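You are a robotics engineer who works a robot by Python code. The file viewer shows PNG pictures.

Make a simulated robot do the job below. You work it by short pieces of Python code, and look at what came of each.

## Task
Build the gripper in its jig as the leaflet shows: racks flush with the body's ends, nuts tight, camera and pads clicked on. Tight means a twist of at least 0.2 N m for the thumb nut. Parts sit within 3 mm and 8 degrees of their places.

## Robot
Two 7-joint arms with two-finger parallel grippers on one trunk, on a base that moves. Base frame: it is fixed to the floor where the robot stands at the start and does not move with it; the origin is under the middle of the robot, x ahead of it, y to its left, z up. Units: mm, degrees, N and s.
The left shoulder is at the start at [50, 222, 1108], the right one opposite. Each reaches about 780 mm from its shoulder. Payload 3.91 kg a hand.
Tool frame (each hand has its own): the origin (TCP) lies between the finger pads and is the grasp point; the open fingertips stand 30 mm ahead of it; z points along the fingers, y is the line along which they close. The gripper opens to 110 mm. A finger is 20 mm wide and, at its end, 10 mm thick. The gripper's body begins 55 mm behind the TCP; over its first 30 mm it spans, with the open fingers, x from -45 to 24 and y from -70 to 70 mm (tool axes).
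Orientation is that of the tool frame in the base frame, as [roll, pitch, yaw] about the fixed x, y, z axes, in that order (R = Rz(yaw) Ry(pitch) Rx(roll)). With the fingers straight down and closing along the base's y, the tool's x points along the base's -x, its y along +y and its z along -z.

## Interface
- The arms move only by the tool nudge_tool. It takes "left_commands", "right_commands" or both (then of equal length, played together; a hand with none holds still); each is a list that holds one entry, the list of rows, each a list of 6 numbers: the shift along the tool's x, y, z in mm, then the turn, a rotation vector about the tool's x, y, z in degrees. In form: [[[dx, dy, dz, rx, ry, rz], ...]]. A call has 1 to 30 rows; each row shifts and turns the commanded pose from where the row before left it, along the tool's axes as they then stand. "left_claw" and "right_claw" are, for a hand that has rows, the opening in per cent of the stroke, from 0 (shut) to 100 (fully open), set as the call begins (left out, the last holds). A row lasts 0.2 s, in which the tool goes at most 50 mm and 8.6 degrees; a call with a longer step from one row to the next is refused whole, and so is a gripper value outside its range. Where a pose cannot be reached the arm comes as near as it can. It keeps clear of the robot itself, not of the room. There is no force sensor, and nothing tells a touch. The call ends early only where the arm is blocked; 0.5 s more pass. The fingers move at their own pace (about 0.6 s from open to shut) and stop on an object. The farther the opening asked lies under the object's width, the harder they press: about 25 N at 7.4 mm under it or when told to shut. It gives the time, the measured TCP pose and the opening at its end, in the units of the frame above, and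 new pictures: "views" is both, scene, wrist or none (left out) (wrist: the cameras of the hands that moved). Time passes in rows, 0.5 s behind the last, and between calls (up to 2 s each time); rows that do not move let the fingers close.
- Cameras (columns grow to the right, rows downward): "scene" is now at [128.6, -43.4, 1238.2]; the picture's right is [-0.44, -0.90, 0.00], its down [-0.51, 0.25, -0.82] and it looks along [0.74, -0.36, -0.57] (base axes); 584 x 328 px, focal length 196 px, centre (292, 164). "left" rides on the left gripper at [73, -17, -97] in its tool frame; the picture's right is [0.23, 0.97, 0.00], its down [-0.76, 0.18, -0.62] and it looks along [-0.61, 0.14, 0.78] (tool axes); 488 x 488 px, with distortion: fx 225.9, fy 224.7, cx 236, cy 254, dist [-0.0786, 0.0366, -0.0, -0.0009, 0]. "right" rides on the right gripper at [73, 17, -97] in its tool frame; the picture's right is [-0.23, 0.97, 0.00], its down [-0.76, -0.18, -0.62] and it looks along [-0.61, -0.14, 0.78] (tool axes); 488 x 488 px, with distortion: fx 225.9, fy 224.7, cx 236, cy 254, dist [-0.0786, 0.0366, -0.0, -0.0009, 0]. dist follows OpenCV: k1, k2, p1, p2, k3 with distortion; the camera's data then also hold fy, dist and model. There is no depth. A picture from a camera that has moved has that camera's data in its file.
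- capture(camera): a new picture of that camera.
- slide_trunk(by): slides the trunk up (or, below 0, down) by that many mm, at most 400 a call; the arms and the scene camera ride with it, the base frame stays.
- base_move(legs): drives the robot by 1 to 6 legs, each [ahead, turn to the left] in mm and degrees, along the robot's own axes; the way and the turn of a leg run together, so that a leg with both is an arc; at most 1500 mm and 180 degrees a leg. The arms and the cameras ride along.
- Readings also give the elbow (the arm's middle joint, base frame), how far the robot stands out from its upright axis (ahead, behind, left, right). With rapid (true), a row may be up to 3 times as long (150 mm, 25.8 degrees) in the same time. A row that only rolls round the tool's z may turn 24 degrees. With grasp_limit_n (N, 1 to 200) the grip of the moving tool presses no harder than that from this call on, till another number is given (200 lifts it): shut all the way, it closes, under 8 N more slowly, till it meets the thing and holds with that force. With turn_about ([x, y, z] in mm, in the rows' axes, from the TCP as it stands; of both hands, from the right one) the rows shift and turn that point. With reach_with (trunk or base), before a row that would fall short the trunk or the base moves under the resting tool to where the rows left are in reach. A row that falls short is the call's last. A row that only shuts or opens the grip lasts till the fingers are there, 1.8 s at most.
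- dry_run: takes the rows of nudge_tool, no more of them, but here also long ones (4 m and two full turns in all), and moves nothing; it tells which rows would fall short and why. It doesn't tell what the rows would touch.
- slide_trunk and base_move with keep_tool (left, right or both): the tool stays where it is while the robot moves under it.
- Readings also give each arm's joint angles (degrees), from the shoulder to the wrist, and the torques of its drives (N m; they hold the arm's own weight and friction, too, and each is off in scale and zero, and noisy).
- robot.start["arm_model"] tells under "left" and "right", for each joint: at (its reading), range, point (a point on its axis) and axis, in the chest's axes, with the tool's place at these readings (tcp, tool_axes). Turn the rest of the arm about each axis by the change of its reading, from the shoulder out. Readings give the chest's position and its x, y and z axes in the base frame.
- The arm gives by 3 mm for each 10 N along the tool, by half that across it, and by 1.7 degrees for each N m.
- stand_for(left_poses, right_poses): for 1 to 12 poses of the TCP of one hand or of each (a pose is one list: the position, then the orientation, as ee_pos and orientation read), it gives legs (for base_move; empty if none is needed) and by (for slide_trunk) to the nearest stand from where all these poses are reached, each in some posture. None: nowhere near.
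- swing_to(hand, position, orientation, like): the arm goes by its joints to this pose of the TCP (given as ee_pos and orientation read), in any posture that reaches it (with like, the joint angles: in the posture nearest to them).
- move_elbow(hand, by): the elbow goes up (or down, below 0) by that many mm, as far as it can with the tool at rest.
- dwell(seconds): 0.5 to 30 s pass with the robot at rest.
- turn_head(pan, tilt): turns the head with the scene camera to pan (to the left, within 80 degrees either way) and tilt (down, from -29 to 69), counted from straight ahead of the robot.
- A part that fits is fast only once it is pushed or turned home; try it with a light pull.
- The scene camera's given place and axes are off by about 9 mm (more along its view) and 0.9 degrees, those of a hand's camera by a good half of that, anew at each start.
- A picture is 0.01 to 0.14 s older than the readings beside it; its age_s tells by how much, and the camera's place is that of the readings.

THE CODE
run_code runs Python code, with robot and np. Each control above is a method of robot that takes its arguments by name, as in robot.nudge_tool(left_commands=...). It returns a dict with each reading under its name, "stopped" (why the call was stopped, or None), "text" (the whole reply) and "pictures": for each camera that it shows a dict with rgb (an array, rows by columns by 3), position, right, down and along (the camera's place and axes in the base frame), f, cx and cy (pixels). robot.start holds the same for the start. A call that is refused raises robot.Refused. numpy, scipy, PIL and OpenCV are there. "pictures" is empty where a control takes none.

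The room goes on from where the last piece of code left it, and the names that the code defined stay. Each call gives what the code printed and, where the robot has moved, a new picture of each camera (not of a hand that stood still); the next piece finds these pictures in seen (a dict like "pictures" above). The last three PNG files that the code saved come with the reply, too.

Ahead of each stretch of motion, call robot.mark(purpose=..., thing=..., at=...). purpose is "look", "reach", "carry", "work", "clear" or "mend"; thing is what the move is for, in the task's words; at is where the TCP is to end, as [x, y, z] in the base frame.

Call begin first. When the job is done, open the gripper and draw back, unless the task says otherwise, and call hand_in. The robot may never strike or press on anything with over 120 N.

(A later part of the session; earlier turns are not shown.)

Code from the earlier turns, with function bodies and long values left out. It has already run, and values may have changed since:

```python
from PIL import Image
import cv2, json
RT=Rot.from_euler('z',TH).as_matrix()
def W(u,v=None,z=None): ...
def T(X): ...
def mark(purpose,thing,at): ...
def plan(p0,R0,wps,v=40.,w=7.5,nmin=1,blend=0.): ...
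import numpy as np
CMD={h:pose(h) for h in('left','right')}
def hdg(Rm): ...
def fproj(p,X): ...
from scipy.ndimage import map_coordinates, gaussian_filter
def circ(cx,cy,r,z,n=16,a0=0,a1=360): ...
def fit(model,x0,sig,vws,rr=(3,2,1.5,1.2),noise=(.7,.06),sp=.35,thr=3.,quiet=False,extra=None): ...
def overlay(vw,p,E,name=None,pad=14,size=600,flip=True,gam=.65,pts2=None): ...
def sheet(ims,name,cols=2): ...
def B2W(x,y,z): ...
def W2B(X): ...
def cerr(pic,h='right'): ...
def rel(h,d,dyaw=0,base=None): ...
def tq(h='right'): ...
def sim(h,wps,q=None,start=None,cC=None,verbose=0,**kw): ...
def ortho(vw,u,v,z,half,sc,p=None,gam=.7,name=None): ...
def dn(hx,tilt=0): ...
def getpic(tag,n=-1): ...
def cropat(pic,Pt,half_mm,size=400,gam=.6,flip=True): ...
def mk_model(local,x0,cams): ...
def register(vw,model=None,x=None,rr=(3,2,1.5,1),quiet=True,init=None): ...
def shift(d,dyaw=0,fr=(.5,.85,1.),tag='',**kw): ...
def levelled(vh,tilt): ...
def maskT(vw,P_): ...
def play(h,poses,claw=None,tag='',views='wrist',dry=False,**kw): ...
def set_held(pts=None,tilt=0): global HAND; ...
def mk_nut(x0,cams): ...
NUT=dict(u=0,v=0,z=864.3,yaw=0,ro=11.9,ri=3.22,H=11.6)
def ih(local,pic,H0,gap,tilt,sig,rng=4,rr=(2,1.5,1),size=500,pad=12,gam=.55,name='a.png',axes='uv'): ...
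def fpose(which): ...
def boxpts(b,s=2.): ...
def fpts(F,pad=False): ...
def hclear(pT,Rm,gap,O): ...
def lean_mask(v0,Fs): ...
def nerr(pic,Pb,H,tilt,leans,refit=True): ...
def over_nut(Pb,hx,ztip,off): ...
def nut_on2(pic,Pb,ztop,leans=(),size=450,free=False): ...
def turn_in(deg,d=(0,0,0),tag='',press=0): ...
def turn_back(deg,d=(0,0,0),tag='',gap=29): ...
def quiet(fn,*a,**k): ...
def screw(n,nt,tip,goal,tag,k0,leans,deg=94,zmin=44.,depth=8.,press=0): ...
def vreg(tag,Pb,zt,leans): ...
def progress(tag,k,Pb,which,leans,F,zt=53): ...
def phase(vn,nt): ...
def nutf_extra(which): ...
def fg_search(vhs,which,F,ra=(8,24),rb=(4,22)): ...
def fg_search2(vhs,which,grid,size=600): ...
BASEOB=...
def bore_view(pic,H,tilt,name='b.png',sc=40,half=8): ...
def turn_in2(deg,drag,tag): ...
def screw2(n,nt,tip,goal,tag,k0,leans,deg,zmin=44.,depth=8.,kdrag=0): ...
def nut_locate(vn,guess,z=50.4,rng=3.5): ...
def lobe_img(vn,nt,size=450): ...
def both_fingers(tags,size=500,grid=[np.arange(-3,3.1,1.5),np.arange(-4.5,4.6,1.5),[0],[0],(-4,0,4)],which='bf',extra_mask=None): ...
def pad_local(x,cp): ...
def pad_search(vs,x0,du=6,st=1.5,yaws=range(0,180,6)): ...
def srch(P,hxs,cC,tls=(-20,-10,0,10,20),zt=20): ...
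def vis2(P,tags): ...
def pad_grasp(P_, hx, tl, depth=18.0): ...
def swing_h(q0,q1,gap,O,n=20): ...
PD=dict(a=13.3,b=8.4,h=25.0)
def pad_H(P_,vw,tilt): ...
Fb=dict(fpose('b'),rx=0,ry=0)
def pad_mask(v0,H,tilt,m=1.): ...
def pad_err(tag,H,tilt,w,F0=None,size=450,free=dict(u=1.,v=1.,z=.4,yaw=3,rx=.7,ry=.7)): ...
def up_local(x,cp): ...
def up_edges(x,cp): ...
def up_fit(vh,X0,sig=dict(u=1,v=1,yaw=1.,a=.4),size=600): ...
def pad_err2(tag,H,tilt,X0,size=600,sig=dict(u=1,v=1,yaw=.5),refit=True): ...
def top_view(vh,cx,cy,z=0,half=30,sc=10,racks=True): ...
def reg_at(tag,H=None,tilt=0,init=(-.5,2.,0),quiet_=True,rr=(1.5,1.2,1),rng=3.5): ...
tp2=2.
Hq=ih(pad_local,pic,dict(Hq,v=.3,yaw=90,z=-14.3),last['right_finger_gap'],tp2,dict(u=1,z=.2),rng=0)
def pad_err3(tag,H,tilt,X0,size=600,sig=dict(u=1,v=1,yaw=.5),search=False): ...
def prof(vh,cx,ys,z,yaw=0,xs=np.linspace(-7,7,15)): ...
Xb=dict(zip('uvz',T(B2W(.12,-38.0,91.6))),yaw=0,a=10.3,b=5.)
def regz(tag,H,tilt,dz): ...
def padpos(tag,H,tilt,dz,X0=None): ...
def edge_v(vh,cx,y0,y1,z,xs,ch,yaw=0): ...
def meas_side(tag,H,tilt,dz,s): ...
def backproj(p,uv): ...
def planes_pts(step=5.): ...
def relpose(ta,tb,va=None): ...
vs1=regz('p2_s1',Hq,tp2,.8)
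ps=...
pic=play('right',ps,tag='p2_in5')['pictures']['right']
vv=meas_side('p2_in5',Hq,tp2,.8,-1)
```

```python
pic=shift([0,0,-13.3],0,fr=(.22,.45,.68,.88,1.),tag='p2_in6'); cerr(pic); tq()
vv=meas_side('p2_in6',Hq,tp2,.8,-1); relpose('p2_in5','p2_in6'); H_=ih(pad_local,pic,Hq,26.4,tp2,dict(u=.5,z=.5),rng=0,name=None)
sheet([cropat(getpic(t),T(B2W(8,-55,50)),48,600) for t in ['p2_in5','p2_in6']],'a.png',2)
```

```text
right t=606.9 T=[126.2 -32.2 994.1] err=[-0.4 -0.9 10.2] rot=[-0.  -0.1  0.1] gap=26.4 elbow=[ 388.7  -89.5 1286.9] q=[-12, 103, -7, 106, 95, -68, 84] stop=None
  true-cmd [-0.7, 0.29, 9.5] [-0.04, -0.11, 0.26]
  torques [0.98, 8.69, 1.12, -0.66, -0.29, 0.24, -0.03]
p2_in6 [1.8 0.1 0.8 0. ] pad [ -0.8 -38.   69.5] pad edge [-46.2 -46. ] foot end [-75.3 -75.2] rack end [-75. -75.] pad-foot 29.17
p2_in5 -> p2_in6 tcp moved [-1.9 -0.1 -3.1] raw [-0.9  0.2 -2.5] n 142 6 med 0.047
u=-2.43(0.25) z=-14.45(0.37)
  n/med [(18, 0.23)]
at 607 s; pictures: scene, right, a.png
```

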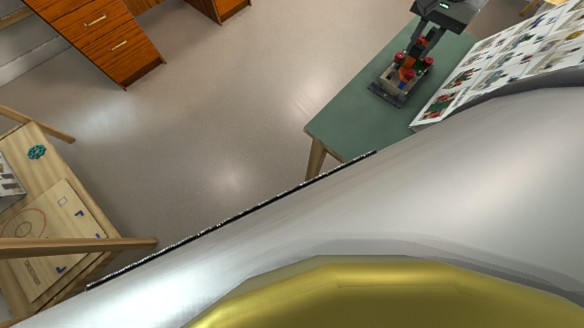

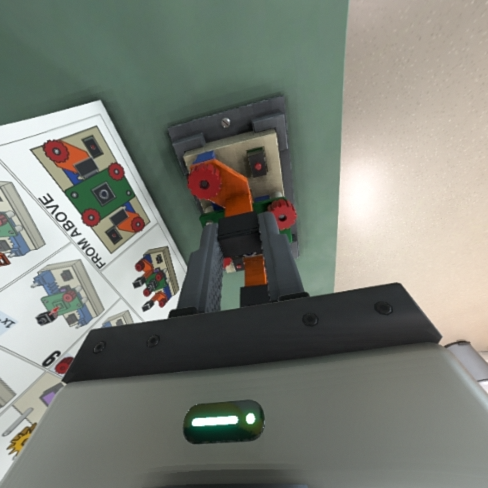

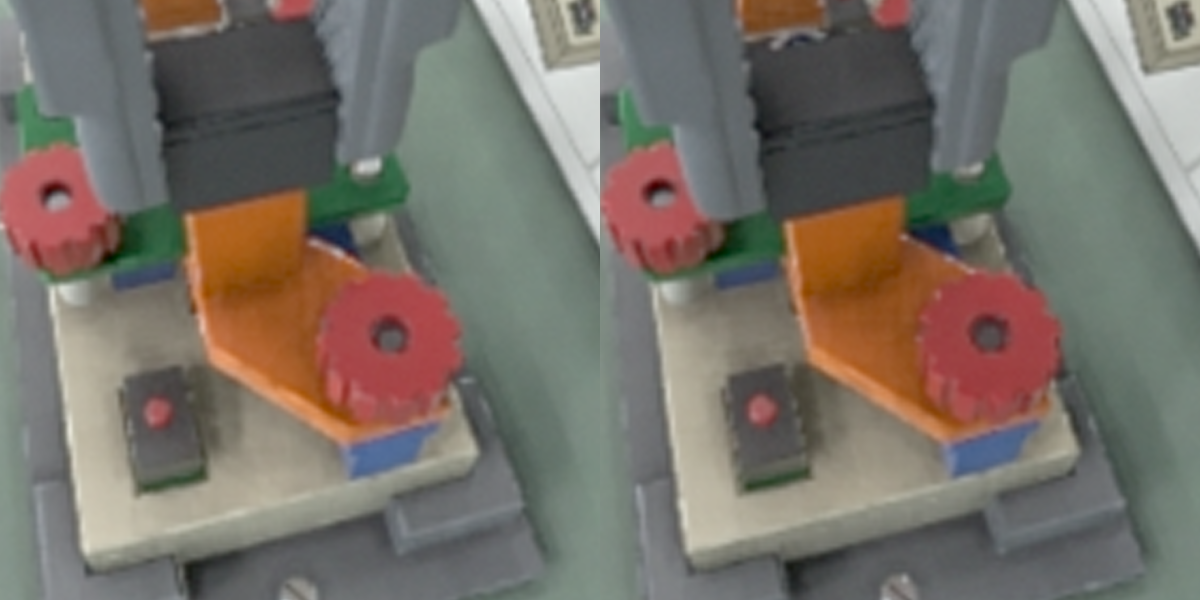

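```python
pic=shift([0,0,14.0],0,fr=(.35,.7,.9,1.),tag='p2_pull'); cerr(pic); tq()
vv=meas_side('p2_pull',Hq,tp2,.8,-1); relpose('p2_in6','p2_pull'); H_=ih(pad_local,pic,Hq,26.4,tp2,dict(u=.5,z=.5),rng=0,name=None)
sheet([cropat(pic,T(B2W(8,-55,50)),48,700),top_view(vv,12,-64,0,35,10)],'a.png',2)
print('body end',edge_v(vv,-5,-72,-80,0,np.linspace(-10,10,11),[-1,-1,-1]))
```

```text
right t=608.2 T=[126.  -30.5 995.6] err=[-0.6  0.8 -2.3] rot=[-0.3  0.2  0.3] gap=26.6 elbow=[ 389.2  -88.8 1292.8] q=[-9, 103, -10, 107, 96, -68, 84] stop=None
  true-cmd [0.03, 1.62, -1.55] [-0.39, 0.23, 0.2]
  torques [7.13, 17.55, 5.5, -1.06, -0.23, -0.22, 0.0]
p2_pull [ 1.7  0.3  0.8 -0.1] pad [ -0.1 -37.1  72.5] pad edge [-45.3 -45.1] foot end [-73.9 -73.8] rack end [-73.9 -73.9] pad-foot 28.69
p2_in6 -> p2_pull tcp moved [1.1 1.1 2.5] raw [0.7 1.3 2.9] n 145 6 med 0.041
u=-2.41(0.25) z=-14.74(0.35)
  n/med [(23, 0.45)] 
body end -76.37250036204719
at 608 s; pictures: scene, a.png
```

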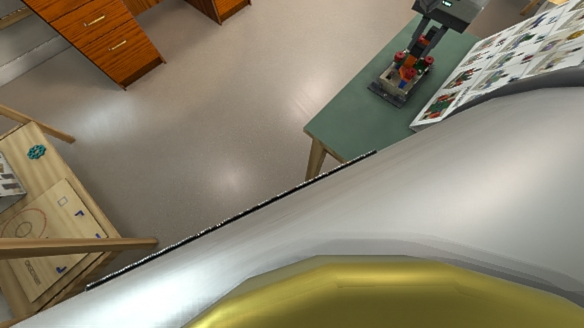

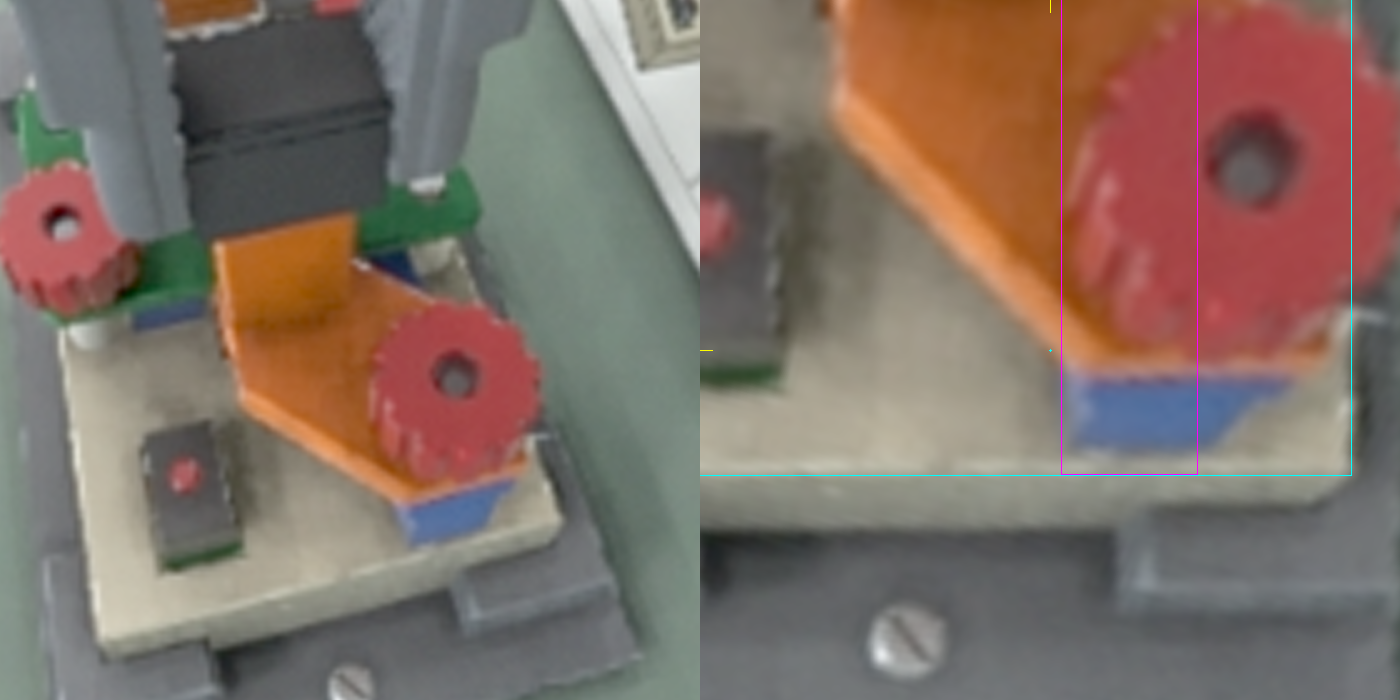

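```python
def rawcrop(t,box,sc=8,gam=.6):
    im=(255*(getpic(t)['rgb']/255.)**gam).astype(np.uint8)[box[1]:box[3],box[0]:box[2]]; return np.ascontiguousarray(cv2.resize(im,None,fx=sc,fy=sc,interpolation=cv2.INTER_CUBIC)[::-1,::-1])
box=(183,142,268,227)
sheet([rawcrop(t,box,5) for t in ['p2_in5','p2_in6','p2_pull','p1_in2','p1_in4','p1_pull']],'a.png',3)
def orange_pts(t):
    im=getpic(t)['rgb'].astype(float)[140:222,180:270]; r,g_,b=im[...,0],im[...,1],im[...,2]
    org=(r>2.0*b+10)&(g_>.28*r)&(g_<.7*r)&(g_>1.3*b); red=(r>2.*g_+10)&(g_<1.25*b+3)
    o=[]
    for m_ in(org,red):
        m_=m_.copy(); 
        if m_ is not None: yy,xx=np.nonzero(m_); o+=[len(xx),round(xx.mean()+180,2),round(yy.mean()+140,2)]
    return o
for t in ['p2_in5','p2_in6','p2_pull','p1_in2','p1_in3','p1_in4','p1_pull','p1_al']: print(t,orange_pts(t))
```

```text
p2_in5 [1540, np.float64(232.91), np.float64(189.7), 857, np.float64(206.82), np.float64(179.4)]
p2_in6 [1541, np.float64(231.51), np.float64(190.08), 879, np.float64(205.18), np.float64(180.82)]
p2_pull [1554, np.float64(232.15), np.float64(190.11), 874, np.float64(205.78), np.float64(180.69)]
p1_in2 [1803, np.float64(231.36), np.float64(184.34), 960, np.float64(208.8), np.float64(176.05)]
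p1_in3 [1739, np.float64(230.94), np.float64(186.04), 975, np.float64(207.02), np.float64(178.67)]
p1_in4 [1739, np.float64(230.93), np.float64(186.05), 961, np.float64(206.55), np.float64(179.03)]
p1_pull [1727, np.float64(230.94), np.float64(186.05), 984, np.float64(207.53), np.float64(178.93)]
p1_al [1734, np.float64(230.76), np.float64(185.92), 935, np.float64(204.92), np.float64(178.33)]
at 608 s; pictures: a.png
```

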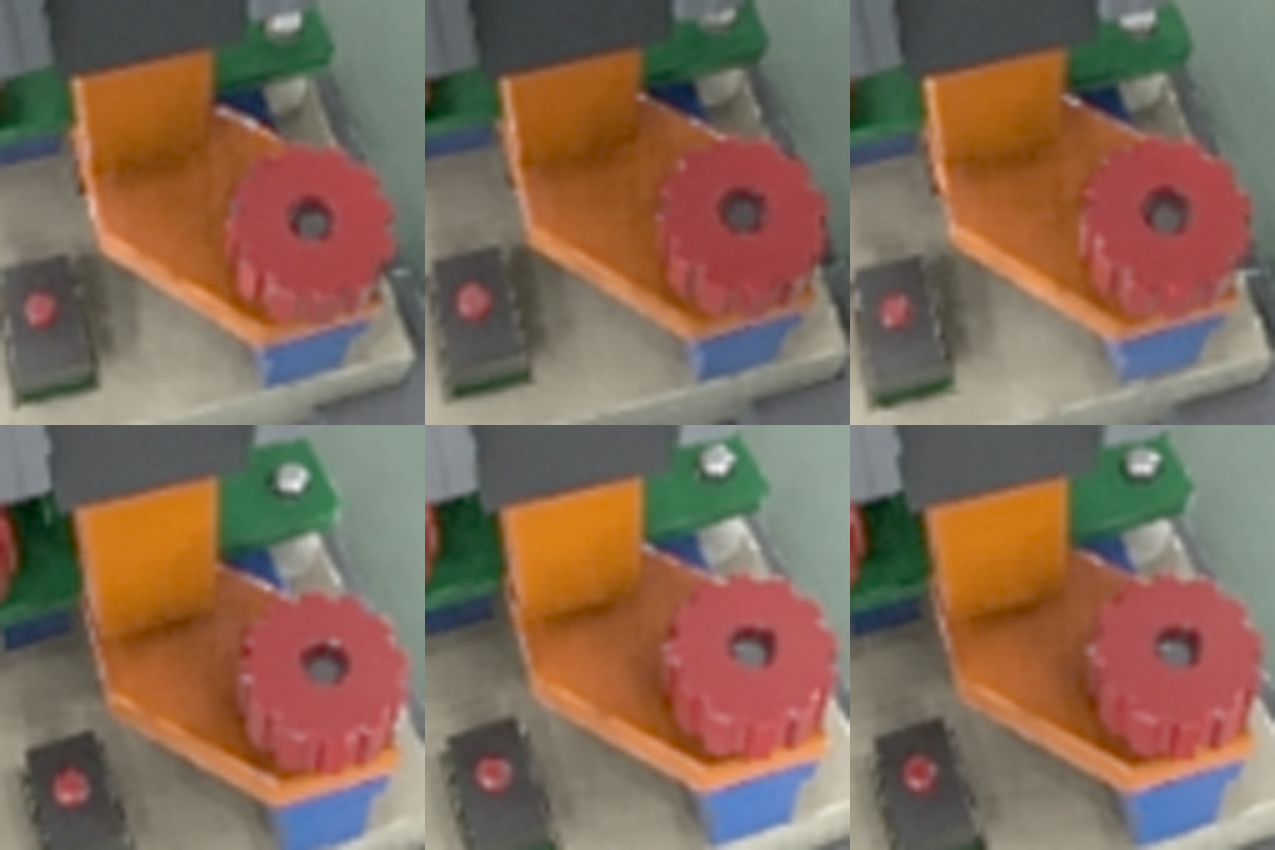

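```python
mark('work','rack',CMD['right'][0]+RT@[-.5,-1.4,-3.7])
ps=[rel('right',[0,-.2,-2.6]),rel('right',[-.3,-.9,-3.4],-.4),rel('right',[-.5,-1.4,-3.7],-.7)]
pic=play('right',ps,tag='p2_al')['pictures']['right']; cerr(pic); tq()
vv=meas_side('p2_al',Hq,tp2,.8,-1); relpose('p2_in6','p2_al')
print('body end',edge_v(vv,-5,-72,-80,0,np.linspace(-10,10,11),[-1,-1,-1]))
sheet([cropat(pic,T(B2W(0,-15,50)),75,700),top_view(vv,12,-64,0,35,10)],'a.png',2)
```

```text
right t=609.3 T=[125.6 -33.7 994. ] err=[-0.5 -1.  -0.2] rot=[0.  0.1 0.1] gap=26.6 elbow=[ 388.2  -88.5 1289.1] q=[-10, 103, -9, 107, 95, -67, 86] stop=None
  true-cmd [-1.2, 0.07, -0.66] [-0.03, 0.15, 0.05]
  torques [5.87, 15.13, 4.7, -0.78, 0.04, -0.1, -0.09]
p2_al [ 0.5 -0.4  0.8  0.1] pad [ -0.7 -39.1  69.7] pad edge [-47.2 -47.2] foot end [-76.7 -76.7] rack end [-76.3 -76.3] pad-foot 29.47
p2_in6 -> p2_al tcp moved [ 0.2 -1.3  0.5] raw [-1.  -1.6  0.1] n 139 6 med 0.049
body end -76.415972032825
at 609 s; pictures: scene, a.png
```

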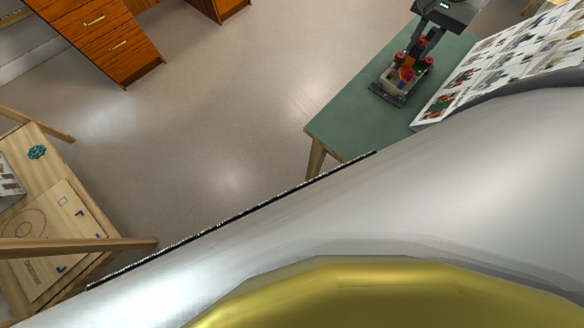

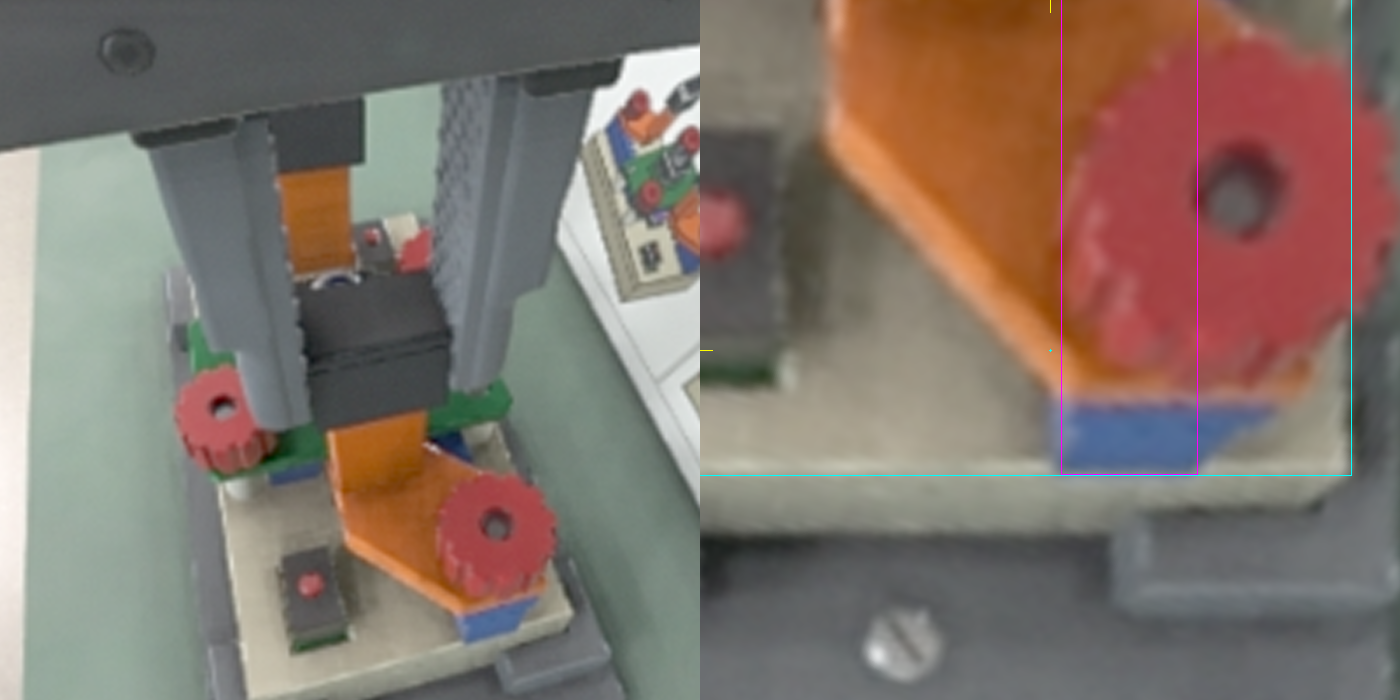

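```python
for t in ['p2_hover','p2_s1','p2_in1','p2_in3','p2_s2','p2_in4','p2_in5','p2_in6','p2_pull','p2_al']:
    v_=regz(t,Hq,tp2,.8)
    e1=edge_v(v_,2,35,27,69.6,np.linspace(-3,5,9),[1,0,0]); 
    xs_=np.linspace(8,18,41); X=np.array([[B2W(x,e1,z) for z in(73,76,79)] for x in xs_]); uv=fproj(v_['p'],X)-.5; s=map_coordinates(v_['raw']['rgb'][...,1].astype(float),[uv[...,1],uv[...,0]],order=1).mean(1); g_=np.gradient(s); w=np.clip(g_-g_.max()*.5,0,None)
    print(t,regz.d.round(1),'pad f near edge',round(e1,2),'-> centre',round(e1+8.4,2),'right side',round((xs_*w).sum()/w.sum(),2))
```

```text
p2_hover [ 0.1  0.4  0.8 -0.1] pad f near edge 29.73 -> centre 38.13 right side 14.95
p2_s1 [ 1.3  0.2  0.8 -0.2] pad f near edge 29.72 -> centre 38.12 right side 15.03
p2_in1 [ 1.8  0.6  0.8 -0.2] pad f near edge 30.83 -> centre 39.23 right side 15.47
p2_in3 [ 1.8  0.7  0.8 -0.2] pad f near edge 30.2 -> centre 38.6 right side 15.45
p2_s2 [ 0.8  0.8  0.8 -0.2] pad f near edge 29.58 -> centre 37.98 right side 14.98
p2_in4 [ 1.5  0.1  0.8 -0.1] pad f near edge 29.27 -> centre 37.67 right side 15.05
p2_in5 [ 1.1 -0.1  0.8  0.1] pad f near edge 29.1 -> centre 37.5 right side 14.88
p2_in6 [1.8 0.1 0.8 0. ] pad f near edge 29.3 -> centre 37.7 right side 15.16
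p2_pull [ 1.7  0.3  0.8 -0.1] pad f near edge 30.53 -> centre 38.93 right side 14.22
p2_al [ 0.5 -0.4  0.8  0.1] pad f near edge 29.09 -> centre 37.49 right side 14.89
at 609 s; pictures: none, as the robot has not moved
```

```python
set_held()
p0=T(CMD['right'][0]); R0=CMD['right'][1]
up=[(W(*(p0+[0,0,32])),R0),(W(*(p0+[0,8,75])),R0)]
sim('right',up)
ps=[CMD['right']]*2+plan(*CMD['right'],up,22,4,1,.5); print(len(ps))
t=play('right',ps,dry=True)
if 'every row is in reach' in t:
    mark('clear','pad',up[-1][0])
    pic=play('right',ps,claw=75,tag='p2_off')['pictures']['right']; cerr(pic)
    Image.fromarray(cropat(pic,T(B2W(0,-5,45)),105,1000)).save('a.png')
```

```text
sim: arm 114 hand 115 err 0.0 jm 37 elbow_u 397 sw 68 q [1, 110, -11, 106, 105, -74, 81]
7
every row is in reach
right t=611.6 T=[ 127.1  -23.8 1069.3] err=[0.9 0.9 0.1] rot=[0.  0.1 0.1] gap=82.9 elbow=[ 397.2 -102.9 1327.6] q=[2, 110, -12, 106, 104, -75, 81] stop=None
  true-cmd [-0.32, 1.25, -0.73] [0.04, 0.05, 0.16]
at 612 s; pictures: scene, right, a.png
```

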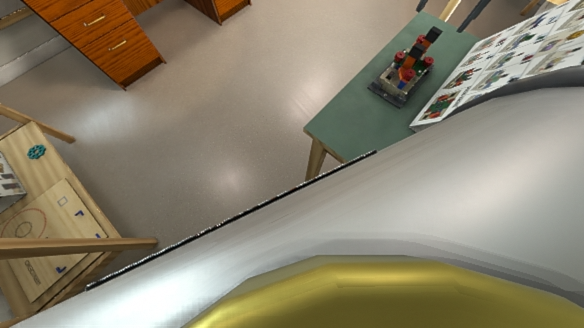

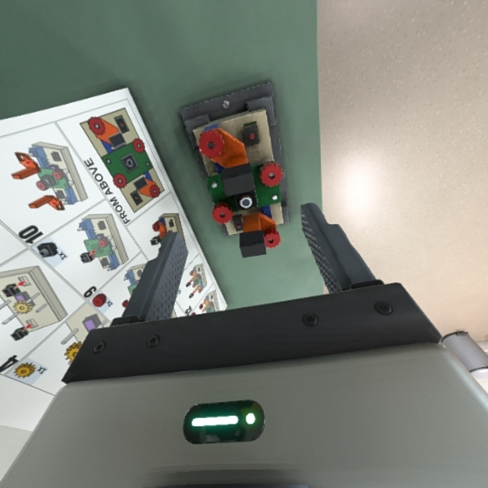

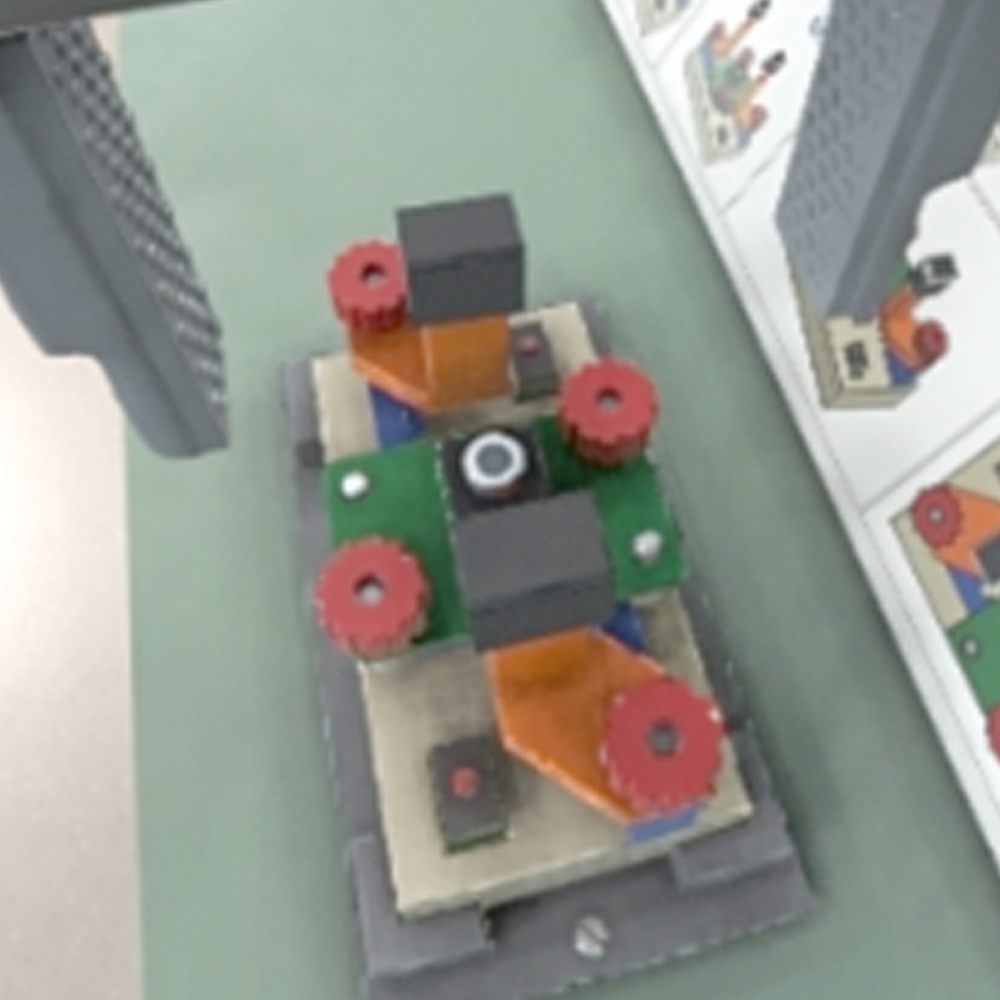

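```python
PADM=[[T(B2W(a,s*39.3+b,c)) for a in(-15,16) for b in(-10,10) for c in(68,96)] for s in(-1,1)]
for dz in (0.,.8):
    vh=regz('p2_off',None,0,dz); print('reg',regz.d.round(2),'free',register.d.round(2)); Es=[]
    for s in(-1,1):
        Px=dict(zip('uvz',T(B2W(0.5,s*39,94.6))),yaw=0,**PD); Px=quiet(pad_search,[vh],Px,du=3,st=1,yaws=[-3,0,3]); m=mk_model(pad_local,Px,[T(vh['p']['position'])]); Px=quiet(fit,m,Px,dict(u=1.5,v=1.5,z=.4,yaw=3),[vh],noise=None,rr=(1.5,1.2,1)); print('  pad',W2B(W(Px['u'],Px['v'],Px['z'])).round(2),round(Px['yaw'],1)); Es.append(m(Px))
    for x_,y_,z_ in((19.9,-66.4,50.4),(-19.9,66.4,50.4),(33.4,17.1,42.2),(-33.5,-17,42.2)):
        cp=W2B(vh['p']['position']); az=np.degrees(np.arctan2(cp[1]-y_,cp[0]-x_))
        loc=lambda x,c,az=az:(np.vstack([circ(0,0,x['r'],0,24,az+75,az+285),circ(0,0,x['rh'],0,10,az-100,az+100)]),[])
        N0=dict(zip('uvz',T(B2W(x_,y_,z_))),yaw=0,r=11.8,rh=3.2); m=mk_model(loc,N0,[T(vh['p']['position'])]); vn=dict(vh,m=vh['m'].copy()); [maskT(vn,f) for f in PADM]
        N=quiet(fit,m,N0,dict(u=2,v=2,r=.2,rh=.2),[vn],noise=None,rr=(2.5,1.5,1)); print('  nut',W2B(W(N['u'],N['v'],N['z'])).round(2),round(N['r'],1)); Es.append(m(N))
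    print('  rack b end',[round(edge_v(vh,x,-73,-80,0,np.linspace(-1.5,1.5,5),[1,0,-1]),2) for x in(16,22)],'body end',round(edge_v(vh,-5,-72,-80,0,np.linspace(-10,10,11),[-1,-1,-1]),2))
overlay(vh,vh['p'],np.vstack([reg_at.E]+Es),'a.png',size=1100,pad=6)
```

```text
reg [ 0.2  0.   0.  -0. ] free [ 0.2  0.1 -0.6 -0.1]
  pad [ -1.2 -38.4  94.6] -0.3
  pad [ 2.1 38.3 94.4] -2.4
  nut [ 19.2 -66.5  50.4] 12.1
  nut [-18.6  63.2  50.4] 11.8
  nut [32.6 15.3 42.2] 12.1
  nut [-33.4 -17.6  42.2] 11.9
  rack b end [np.float64(-76.31), np.float64(-76.26)] body end -79.7
reg [ 0.1 -0.1  0.8  0. ] free [ 0.2  0.1 -0.6 -0.1]
  pad [ -1.1 -38.5  94.6] -0.3
  pad [ 2.1 37.9 94.3] -2.9
  nut [ 19.2 -66.6  50.4] 12.1
  nut [-18.3  62.7  50.4] 11.9
  nut [32.6 15.  42.2] 12.1
  nut [-33.3 -17.8  42.2] 11.8
  rack b end [np.float64(-76.34), np.float64(-76.29)] body end -79.7
at 612 s; pictures: a.png
```

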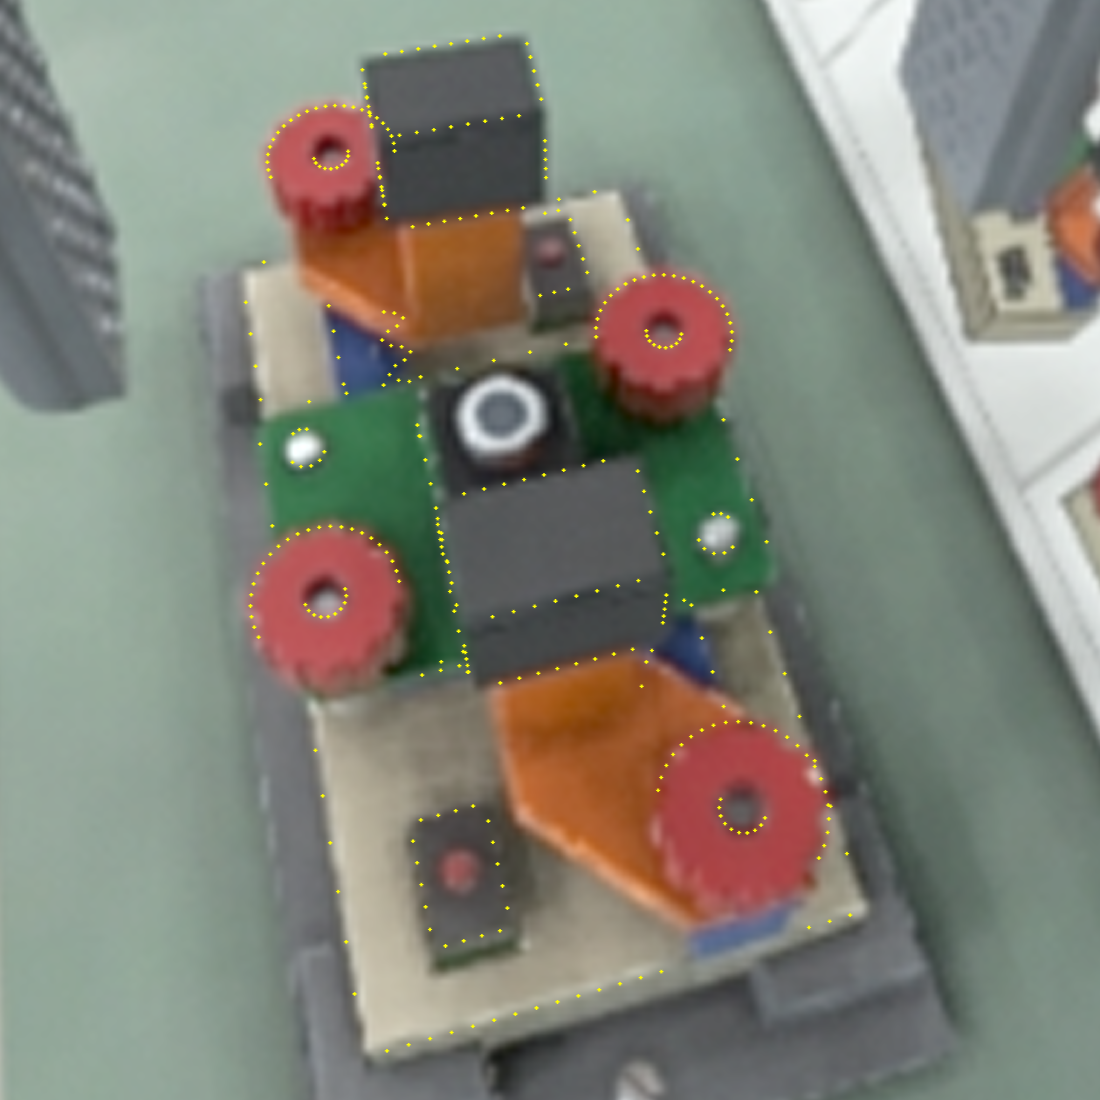

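```python
PADM=[[T(B2W(a,39.3+b,c)) for a in(-15,17) for b in(-11,10) for c in(68,96)]]
ims=[]
for init in ((-.5,2.,0),):
  for dz in (0.,.6):
    va=regz('p1_off',None,0,dz); print('p1_off reg',regz.d.round(2)); Ea=reg_at.E
    Px=dict(zip('uvz',T(B2W(1,38.5,94.6))),yaw=0,**PD); Px=quiet(pad_search,[va],Px,du=3,st=.75,yaws=[-3,0,3]); m=mk_model(pad_local,Px,[T(va['p']['position'])]); Px=fit(m,Px,dict(u=1.5,v=1.5,z=.3,yaw=3),[va],noise=None,rr=(1.5,1.2,1)); print('  pad',W2B(W(Px['u'],Px['v'],Px['z'])).round(2),round(Px['yaw'],1))
    print('  rack f end',[round(edge_v(va,-x,72,80,0,np.linspace(-1.5,1.5,5),[1,0,-1]),2) for x in(16,22)],'foot end',[round(edge_v(va,-x,72,79,27.3,np.linspace(-1.5,1.5,5),[-1,0,1]),2) for x in(14.5,24)])
    ys=np.arange(72,81,.5); print('  body profile',dict(zip(ys.tolist(),prof(va,8,ys,0)[:,0].round().astype(int).tolist())))
sheet([overlay(va,va['p'],np.vstack([Ea,m(Px)]),None,size=700),top_view(va,-12,64,0,35,10)],'a.png')
```

```text
p1_off reg [-0.2 -0.1  0.  -0.2]
u=127.93(0.07) v=45.77(0.17) z=978.38(0.27) yaw=-1.14(0.45)
  n/med [(53, 0.22)] 
  pad [ 2.6 36.7 94.7] -1.1
  rack f end [np.float64(74.36), np.float64(74.23)] foot end [np.float64(74.8), np.float64(74.77)]
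  body profile {72.0: 141, 72.5: 142, 73.0: 142, 73.5: 142, 74.0: 145, 74.5: 154, 75.0: 168, 75.5: 177, 76.0: 173, 76.5: 163, 77.0: 156, 77.5: 151, 78.0: 149, 78.5: 148, 79.0: 145, 79.5: 142, 80.0: 138, 80.5: 134}
p1_off reg [-0.1 -0.   0.6 -0.1]
u=127.95(0.07) v=45.96(0.17) z=978.32(0.27) yaw=-1.24(0.45)
  n/med [(53, 0.23)] 
  pad [ 2.6 36.9 94.7] -1.2
  rack f end [np.float64(74.41), np.float64(74.29)] foot end [np.float64(74.87), np.float64(74.84)]
  body profile {72.0: 141, 72.5: 142, 73.0: 142, 73.5: 142, 74.0: 145, 74.5: 153, 75.0: 167, 75.5: 177, 76.0: 174, 76.5: 164, 77.0: 156, 77.5: 151, 78.0: 149, 78.5: 148, 79.0: 145, 79.5: 142, 80.0: 138, 80.5: 134}
at 612 s; pictures: a.png
```

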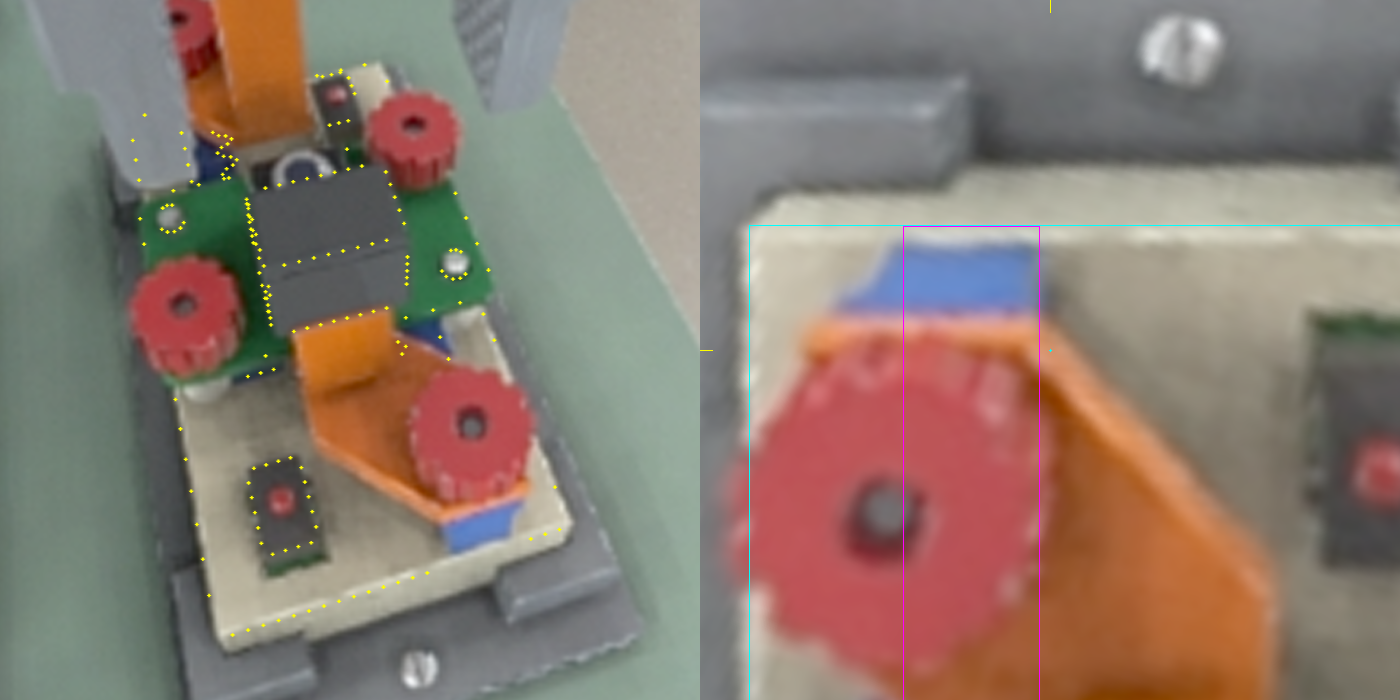

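```python
R0=CMD['right'][1]; print(hdg(R0))
gt=np.array([127.2,43.9,994.4]); Rg=dn(-91.5,tp2)
wps=[(W(gt[0],gt[1]-8,1040),Rg),(W(gt[0],gt[1],1018),Rg),(W(*gt),Rg)]
sim('right',wps); ps=plan(*CMD['right'],wps,24,4,1,.7); print(len(ps))
padf=boxpts((-13.3,13.3,-8.4,8.4,-25,0))+T(B2W(2.3,37.5,94.6)); padb=boxpts((-13.3,13.3,-8.4,8.4,-25,0))+T(B2W(-1,-38.6,94.6))
OBall=np.vstack([BASEOB,fpts(Fb),fpts(fpose('f')),padf,padb]); print([round(hclear(T(p_)+[-.8,1,-.5],R_,46,OBall),1) for p_,R_ in ps])
t=play('right',ps,dry=True)
if 'every row is in reach' in t:
    mark('mend','rack',W(*gt))
    pic=play('right',ps,claw=42,tag='f_at')['pictures']['right']; cerr(pic); tq()
    Hf=ih(pad_local,pic,dict(Hq,v=2),46,tp2,dict(u=1.5,v=1.5,z=.7,yaw=2),rng=3,axes='vu')
```

```text
-90.99999999999999
 sim: arm 112 hand 109 err 0.0 jm 38 elbow_u 396 sw 64 q [-28, 105, 5, 89, 103, -66, 70]
6
[np.float64(53.0), np.float64(47.9), np.float64(33.8), np.float64(18.2), np.float64(8.6), np.float64(8.6)]
every row is in reach
right t=613.3 T=[128.8  44.  994.1] err=[ 1.6  0.1 -0.3] rot=[0. 0. 0.] gap=45.5 elbow=[ 372.   -81.1 1286.5] q=[-26, 104, 4, 89, 102, -67, 70] stop=None
  true-cmd [0.6, -1.46, -0.64] [-0.13, 0.18, 0.08]
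  torques [7.26, 16.17, 4.42, -0.87, -0.04, -0.04, 0.05]
u=-2.64(0.27) v=-0.86(0.07) z=-14.69(0.35) yaw=88.23(0.44)
  n/med [(49, 0.22)]
at 613 s; pictures: scene, right, a.png
```

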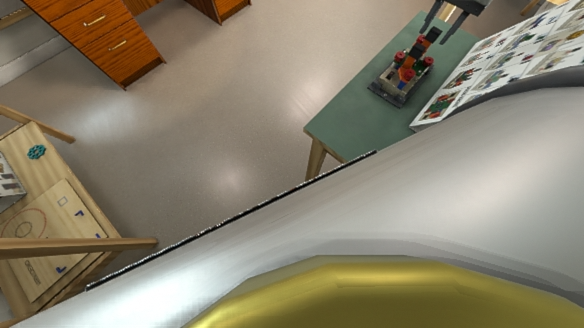

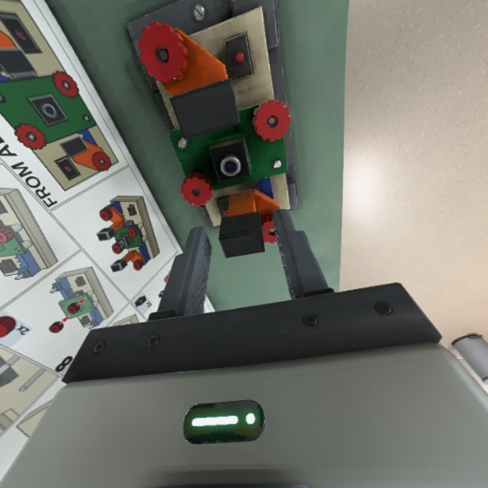

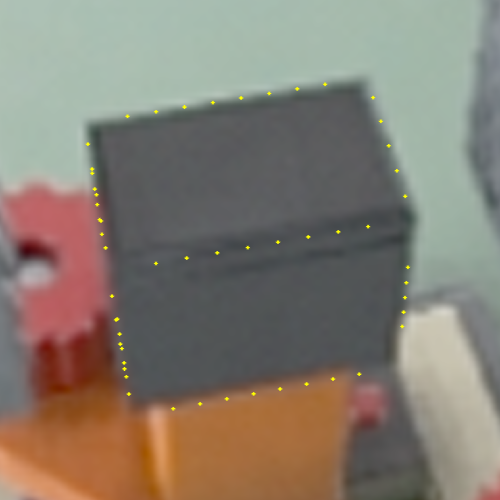

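```python
PADM=[[T(B2W(a,s*38.5+b,c)) for a in(-16,17) for b in(-10.5,10.5) for c in(68,96)] for s in(-1,1)]
def survey(tag,dzs=(0.,),held=None,size=1100):
    for dz in dzs:
        vh=regz(tag,None,0,dz); print('reg',regz.d.round(2),'free',register.d.round(2)); Es=[]
        for s in(-1,1):
            if held and s==1:
                tp,Rl=levelled(vh,tp2); print('  pad held',W2B(W(*(tp+Rl@[held['u'],held['v'],held['z']]))).round(2),round(np.degrees(np.arctan2(Rl[1,0],Rl[0,0]))+90,1)); continue
            Px=dict(zip('uvz',T(B2W(s*1,s*38.5,94.6))),yaw=0,**PD); Px=quiet(pad_search,[vh],Px,du=3,st=.75,yaws=[-3,0,3]); m=mk_model(pad_local,Px,[T(vh['p']['position'])]); Px=quiet(fit,m,Px,dict(u=1.5,v=1.5,z=.4,yaw=3),[vh],noise=None,rr=(1.5,1.2,1)); print('  pad',W2B(W(Px['u'],Px['v'],Px['z'])).round(2),round(Px['yaw'],1)); Es.append(m(Px))
        vn=dict(vh,m=vh['m'].copy()); [maskT(vn,f) for f in PADM]
        for x_,y_,z_ in((19.9,-66.4,50.4),(-19.9,65.4,50.4),(33.4,17.1,42.2),(-33.5,-17,42.2)):
            print('  nut',nut_locate(vn,(x_,y_),z_).round(2))
    overlay(vh,vh['p'],np.vstack([reg_at.E]+Es),'a.png',size=size,pad=6); return vh
vh=survey('f_at',(0.,.8))
sheet([ortho(vh,*T(B2W(0,0,27.3)),85,7,gam=.6)],'b.png',1)
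```

```text
reg [-0.5 -1.3  0.   0. ] free [-0.4 -1.5 -1.  -0. ]
  pad [ -0.8 -39.3  96.3] -0.7
  pad [ 2.3 37.9 94.8] -2.5
  nut [ 19.7 -66.9  50.4]
  nut [-18.5  64.3  50.4]
  nut [33.  16.3 42.2]
  nut [-33.7 -16.8  42.1]
reg [-0.5 -1.2  0.8  0.1] free [-0.4 -1.5 -1.  -0. ]
  pad [ -0.8 -39.4  96. ] -0.7
  pad [ 2.1 37.3 94.6] -3.3
  nut [ 19.3 -67.   50.4]
  nut [-17.9  63.7  50.4]
  nut [32.8 15.9 42.2]
  nut [-33.4 -17.2  42.2]
at 613 s; pictures: a.png, b.png
```

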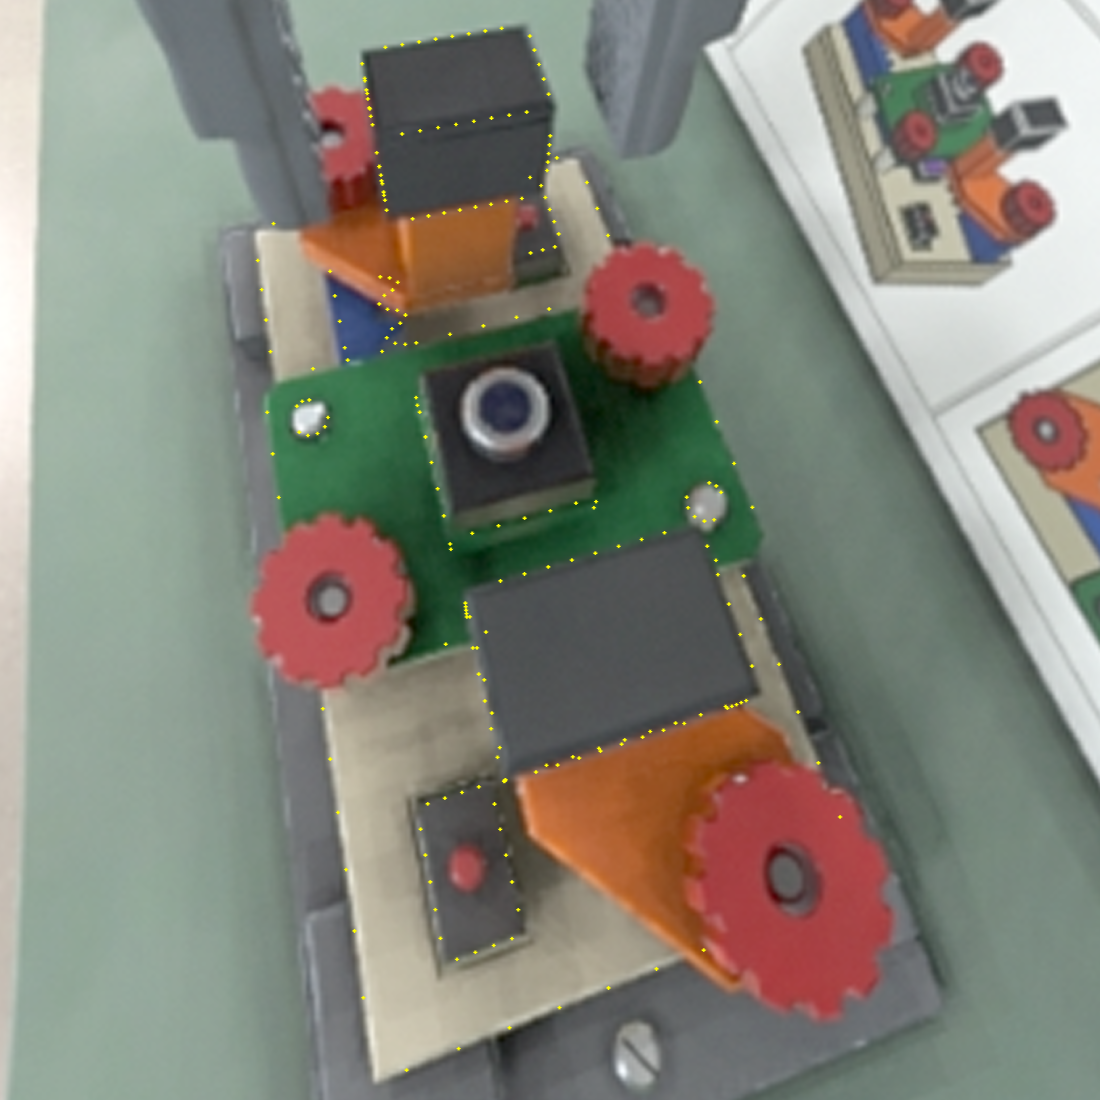

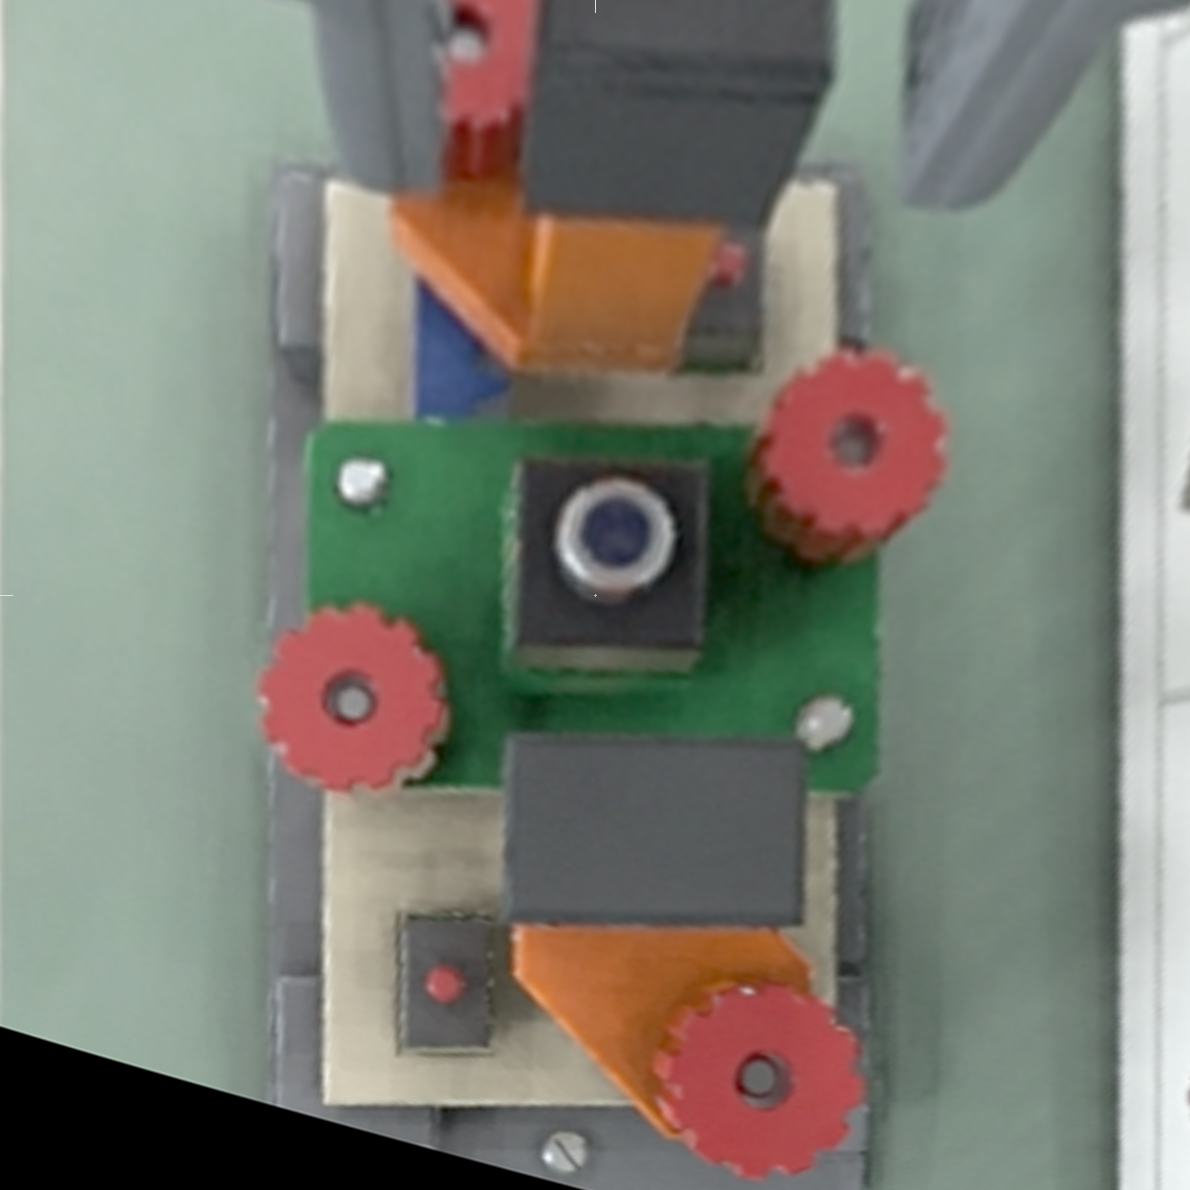

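```python
vA=regz('p2_off',None,0,-.3); vB=regz('f_at',None,0,-.6)
print(T(vA['p']['position']).round(1),T(vB['p']['position']).round(1))
d,c2=relpose('p2_off','f_at',vA); print('tracked cam',T(c2['position']).round(2),'registered',T(vB['p']['position']).round(2))
ims=[]
for s in(-1,1):
    Px=dict(zip('uvz',T(B2W(-.9 if s<0 else 2.3,-39 if s<0 else 38,95.))),yaw=0 if s<0 else -2,**PD); vs=[vA,vB]
    m=mk_model(pad_local,Px,[T(v['p']['position']) for v in vs])
    for sg in (dict(u=1.5,v=1.5,z=3,yaw=3),dict(u=1.5,v=1.5,z=3,yaw=3,a=.4,b=.4,h=.5)):
        x=fit(m,Px,sg,vs,noise=None,rr=(1.5,1.2,1)); print('   ->',W2B(W(x['u'],x['v'],x['z'])).round(2))
    ims+=[overlay(v,v['p'],m(x,i),None,size=500,pad=14) for i,v in enumerate(vs)]
sheet(ims,'a.png')
for x_,y_,z_ in((19.9,-66.4,50.4),(33.4,17.1,42.2),(-33.5,-17,42.2)):
    o=T(B2W(x_,y_,z_)); N0=dict(NUT,u=o[0],v=o[1],z=o[2]); m=mk_nut(N0,[T(v['p']['position']) for v in vs]); N=fit(m,N0,dict(u=1,v=1,z=3),vs,rr=(1.5,1.2,1),noise=None,quiet=True); print('nut',W2B(W(N['u'],N['v'],N['z'])).round(2))
for t in ['p2_in5','p2_in6','p2_pull','p2_al']: print(t,orange_pts(t))
```

```text
[ 106.8 -107.7 1167.8] [ 108.8  -39.8 1093.7]
p2_off -> f_at tcp moved [  9.9  62.4 -65.7] raw [  2.   65.9 -74.7] n 139 8 med 2.965
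tracked cam [ 125.6  -47.  1101.8] registered [ 108.8  -39.8 1093.7]
u=124.31(0.04) v=-30.25(0.03) z=981.53(0.21) yaw=-0.44(0.15)
  n/med [(53, 0.41), (52, 0.26)] 
   -> [ -1.  -39.3  97.9]
u=124.54(0.06) v=-30.06(0.05) z=980.03(0.32) yaw=-0.41(0.15) a=13.54(0.05) b=8.57(0.04) h=24.67(0.36)
  n/med [(53, 0.28), (52, 0.24)] 
   -> [ -0.8 -39.1  96.4]
u=127.48(0.07) v=47.01(0.27) z=978.98(0.37) yaw=-2.68(0.37)
  n/med [(51, 0.22), (44, 0.24)] 
   -> [ 2.1 38.  95.3]
u=127.47(0.13) v=46.92(0.62) z=978.98(0.81) yaw=-3.36(0.37) a=13.43(0.10) b=8.37(0.10) h=24.60(0.24)
  n/med [(52, 0.27), (48, 0.21)] 
   -> [ 2.1 37.9 95.3]
nut [ 19.2 -66.5  52.3]
nut [33.3 16.9 41.2]
nut [-33.9 -16.   39.4]
p2_in5 [1540, np.float64(232.91), np.float64(189.7), 857, np.float64(206.82), np.float64(179.4)]
p2_in6 [1541, np.float64(231.51), np.float64(190.08), 879, np.float64(205.18), np.float64(180.82)]
p2_pull [1554, np.float64(232.15), np.float64(190.11), 874, np.float64(205.78), np.float64(180.69)]
p2_al [1536, np.float64(231.85), np.float64(189.94), 878, np.float64(205.68), np.float64(180.77)]
at 613 s; pictures: a.png
```

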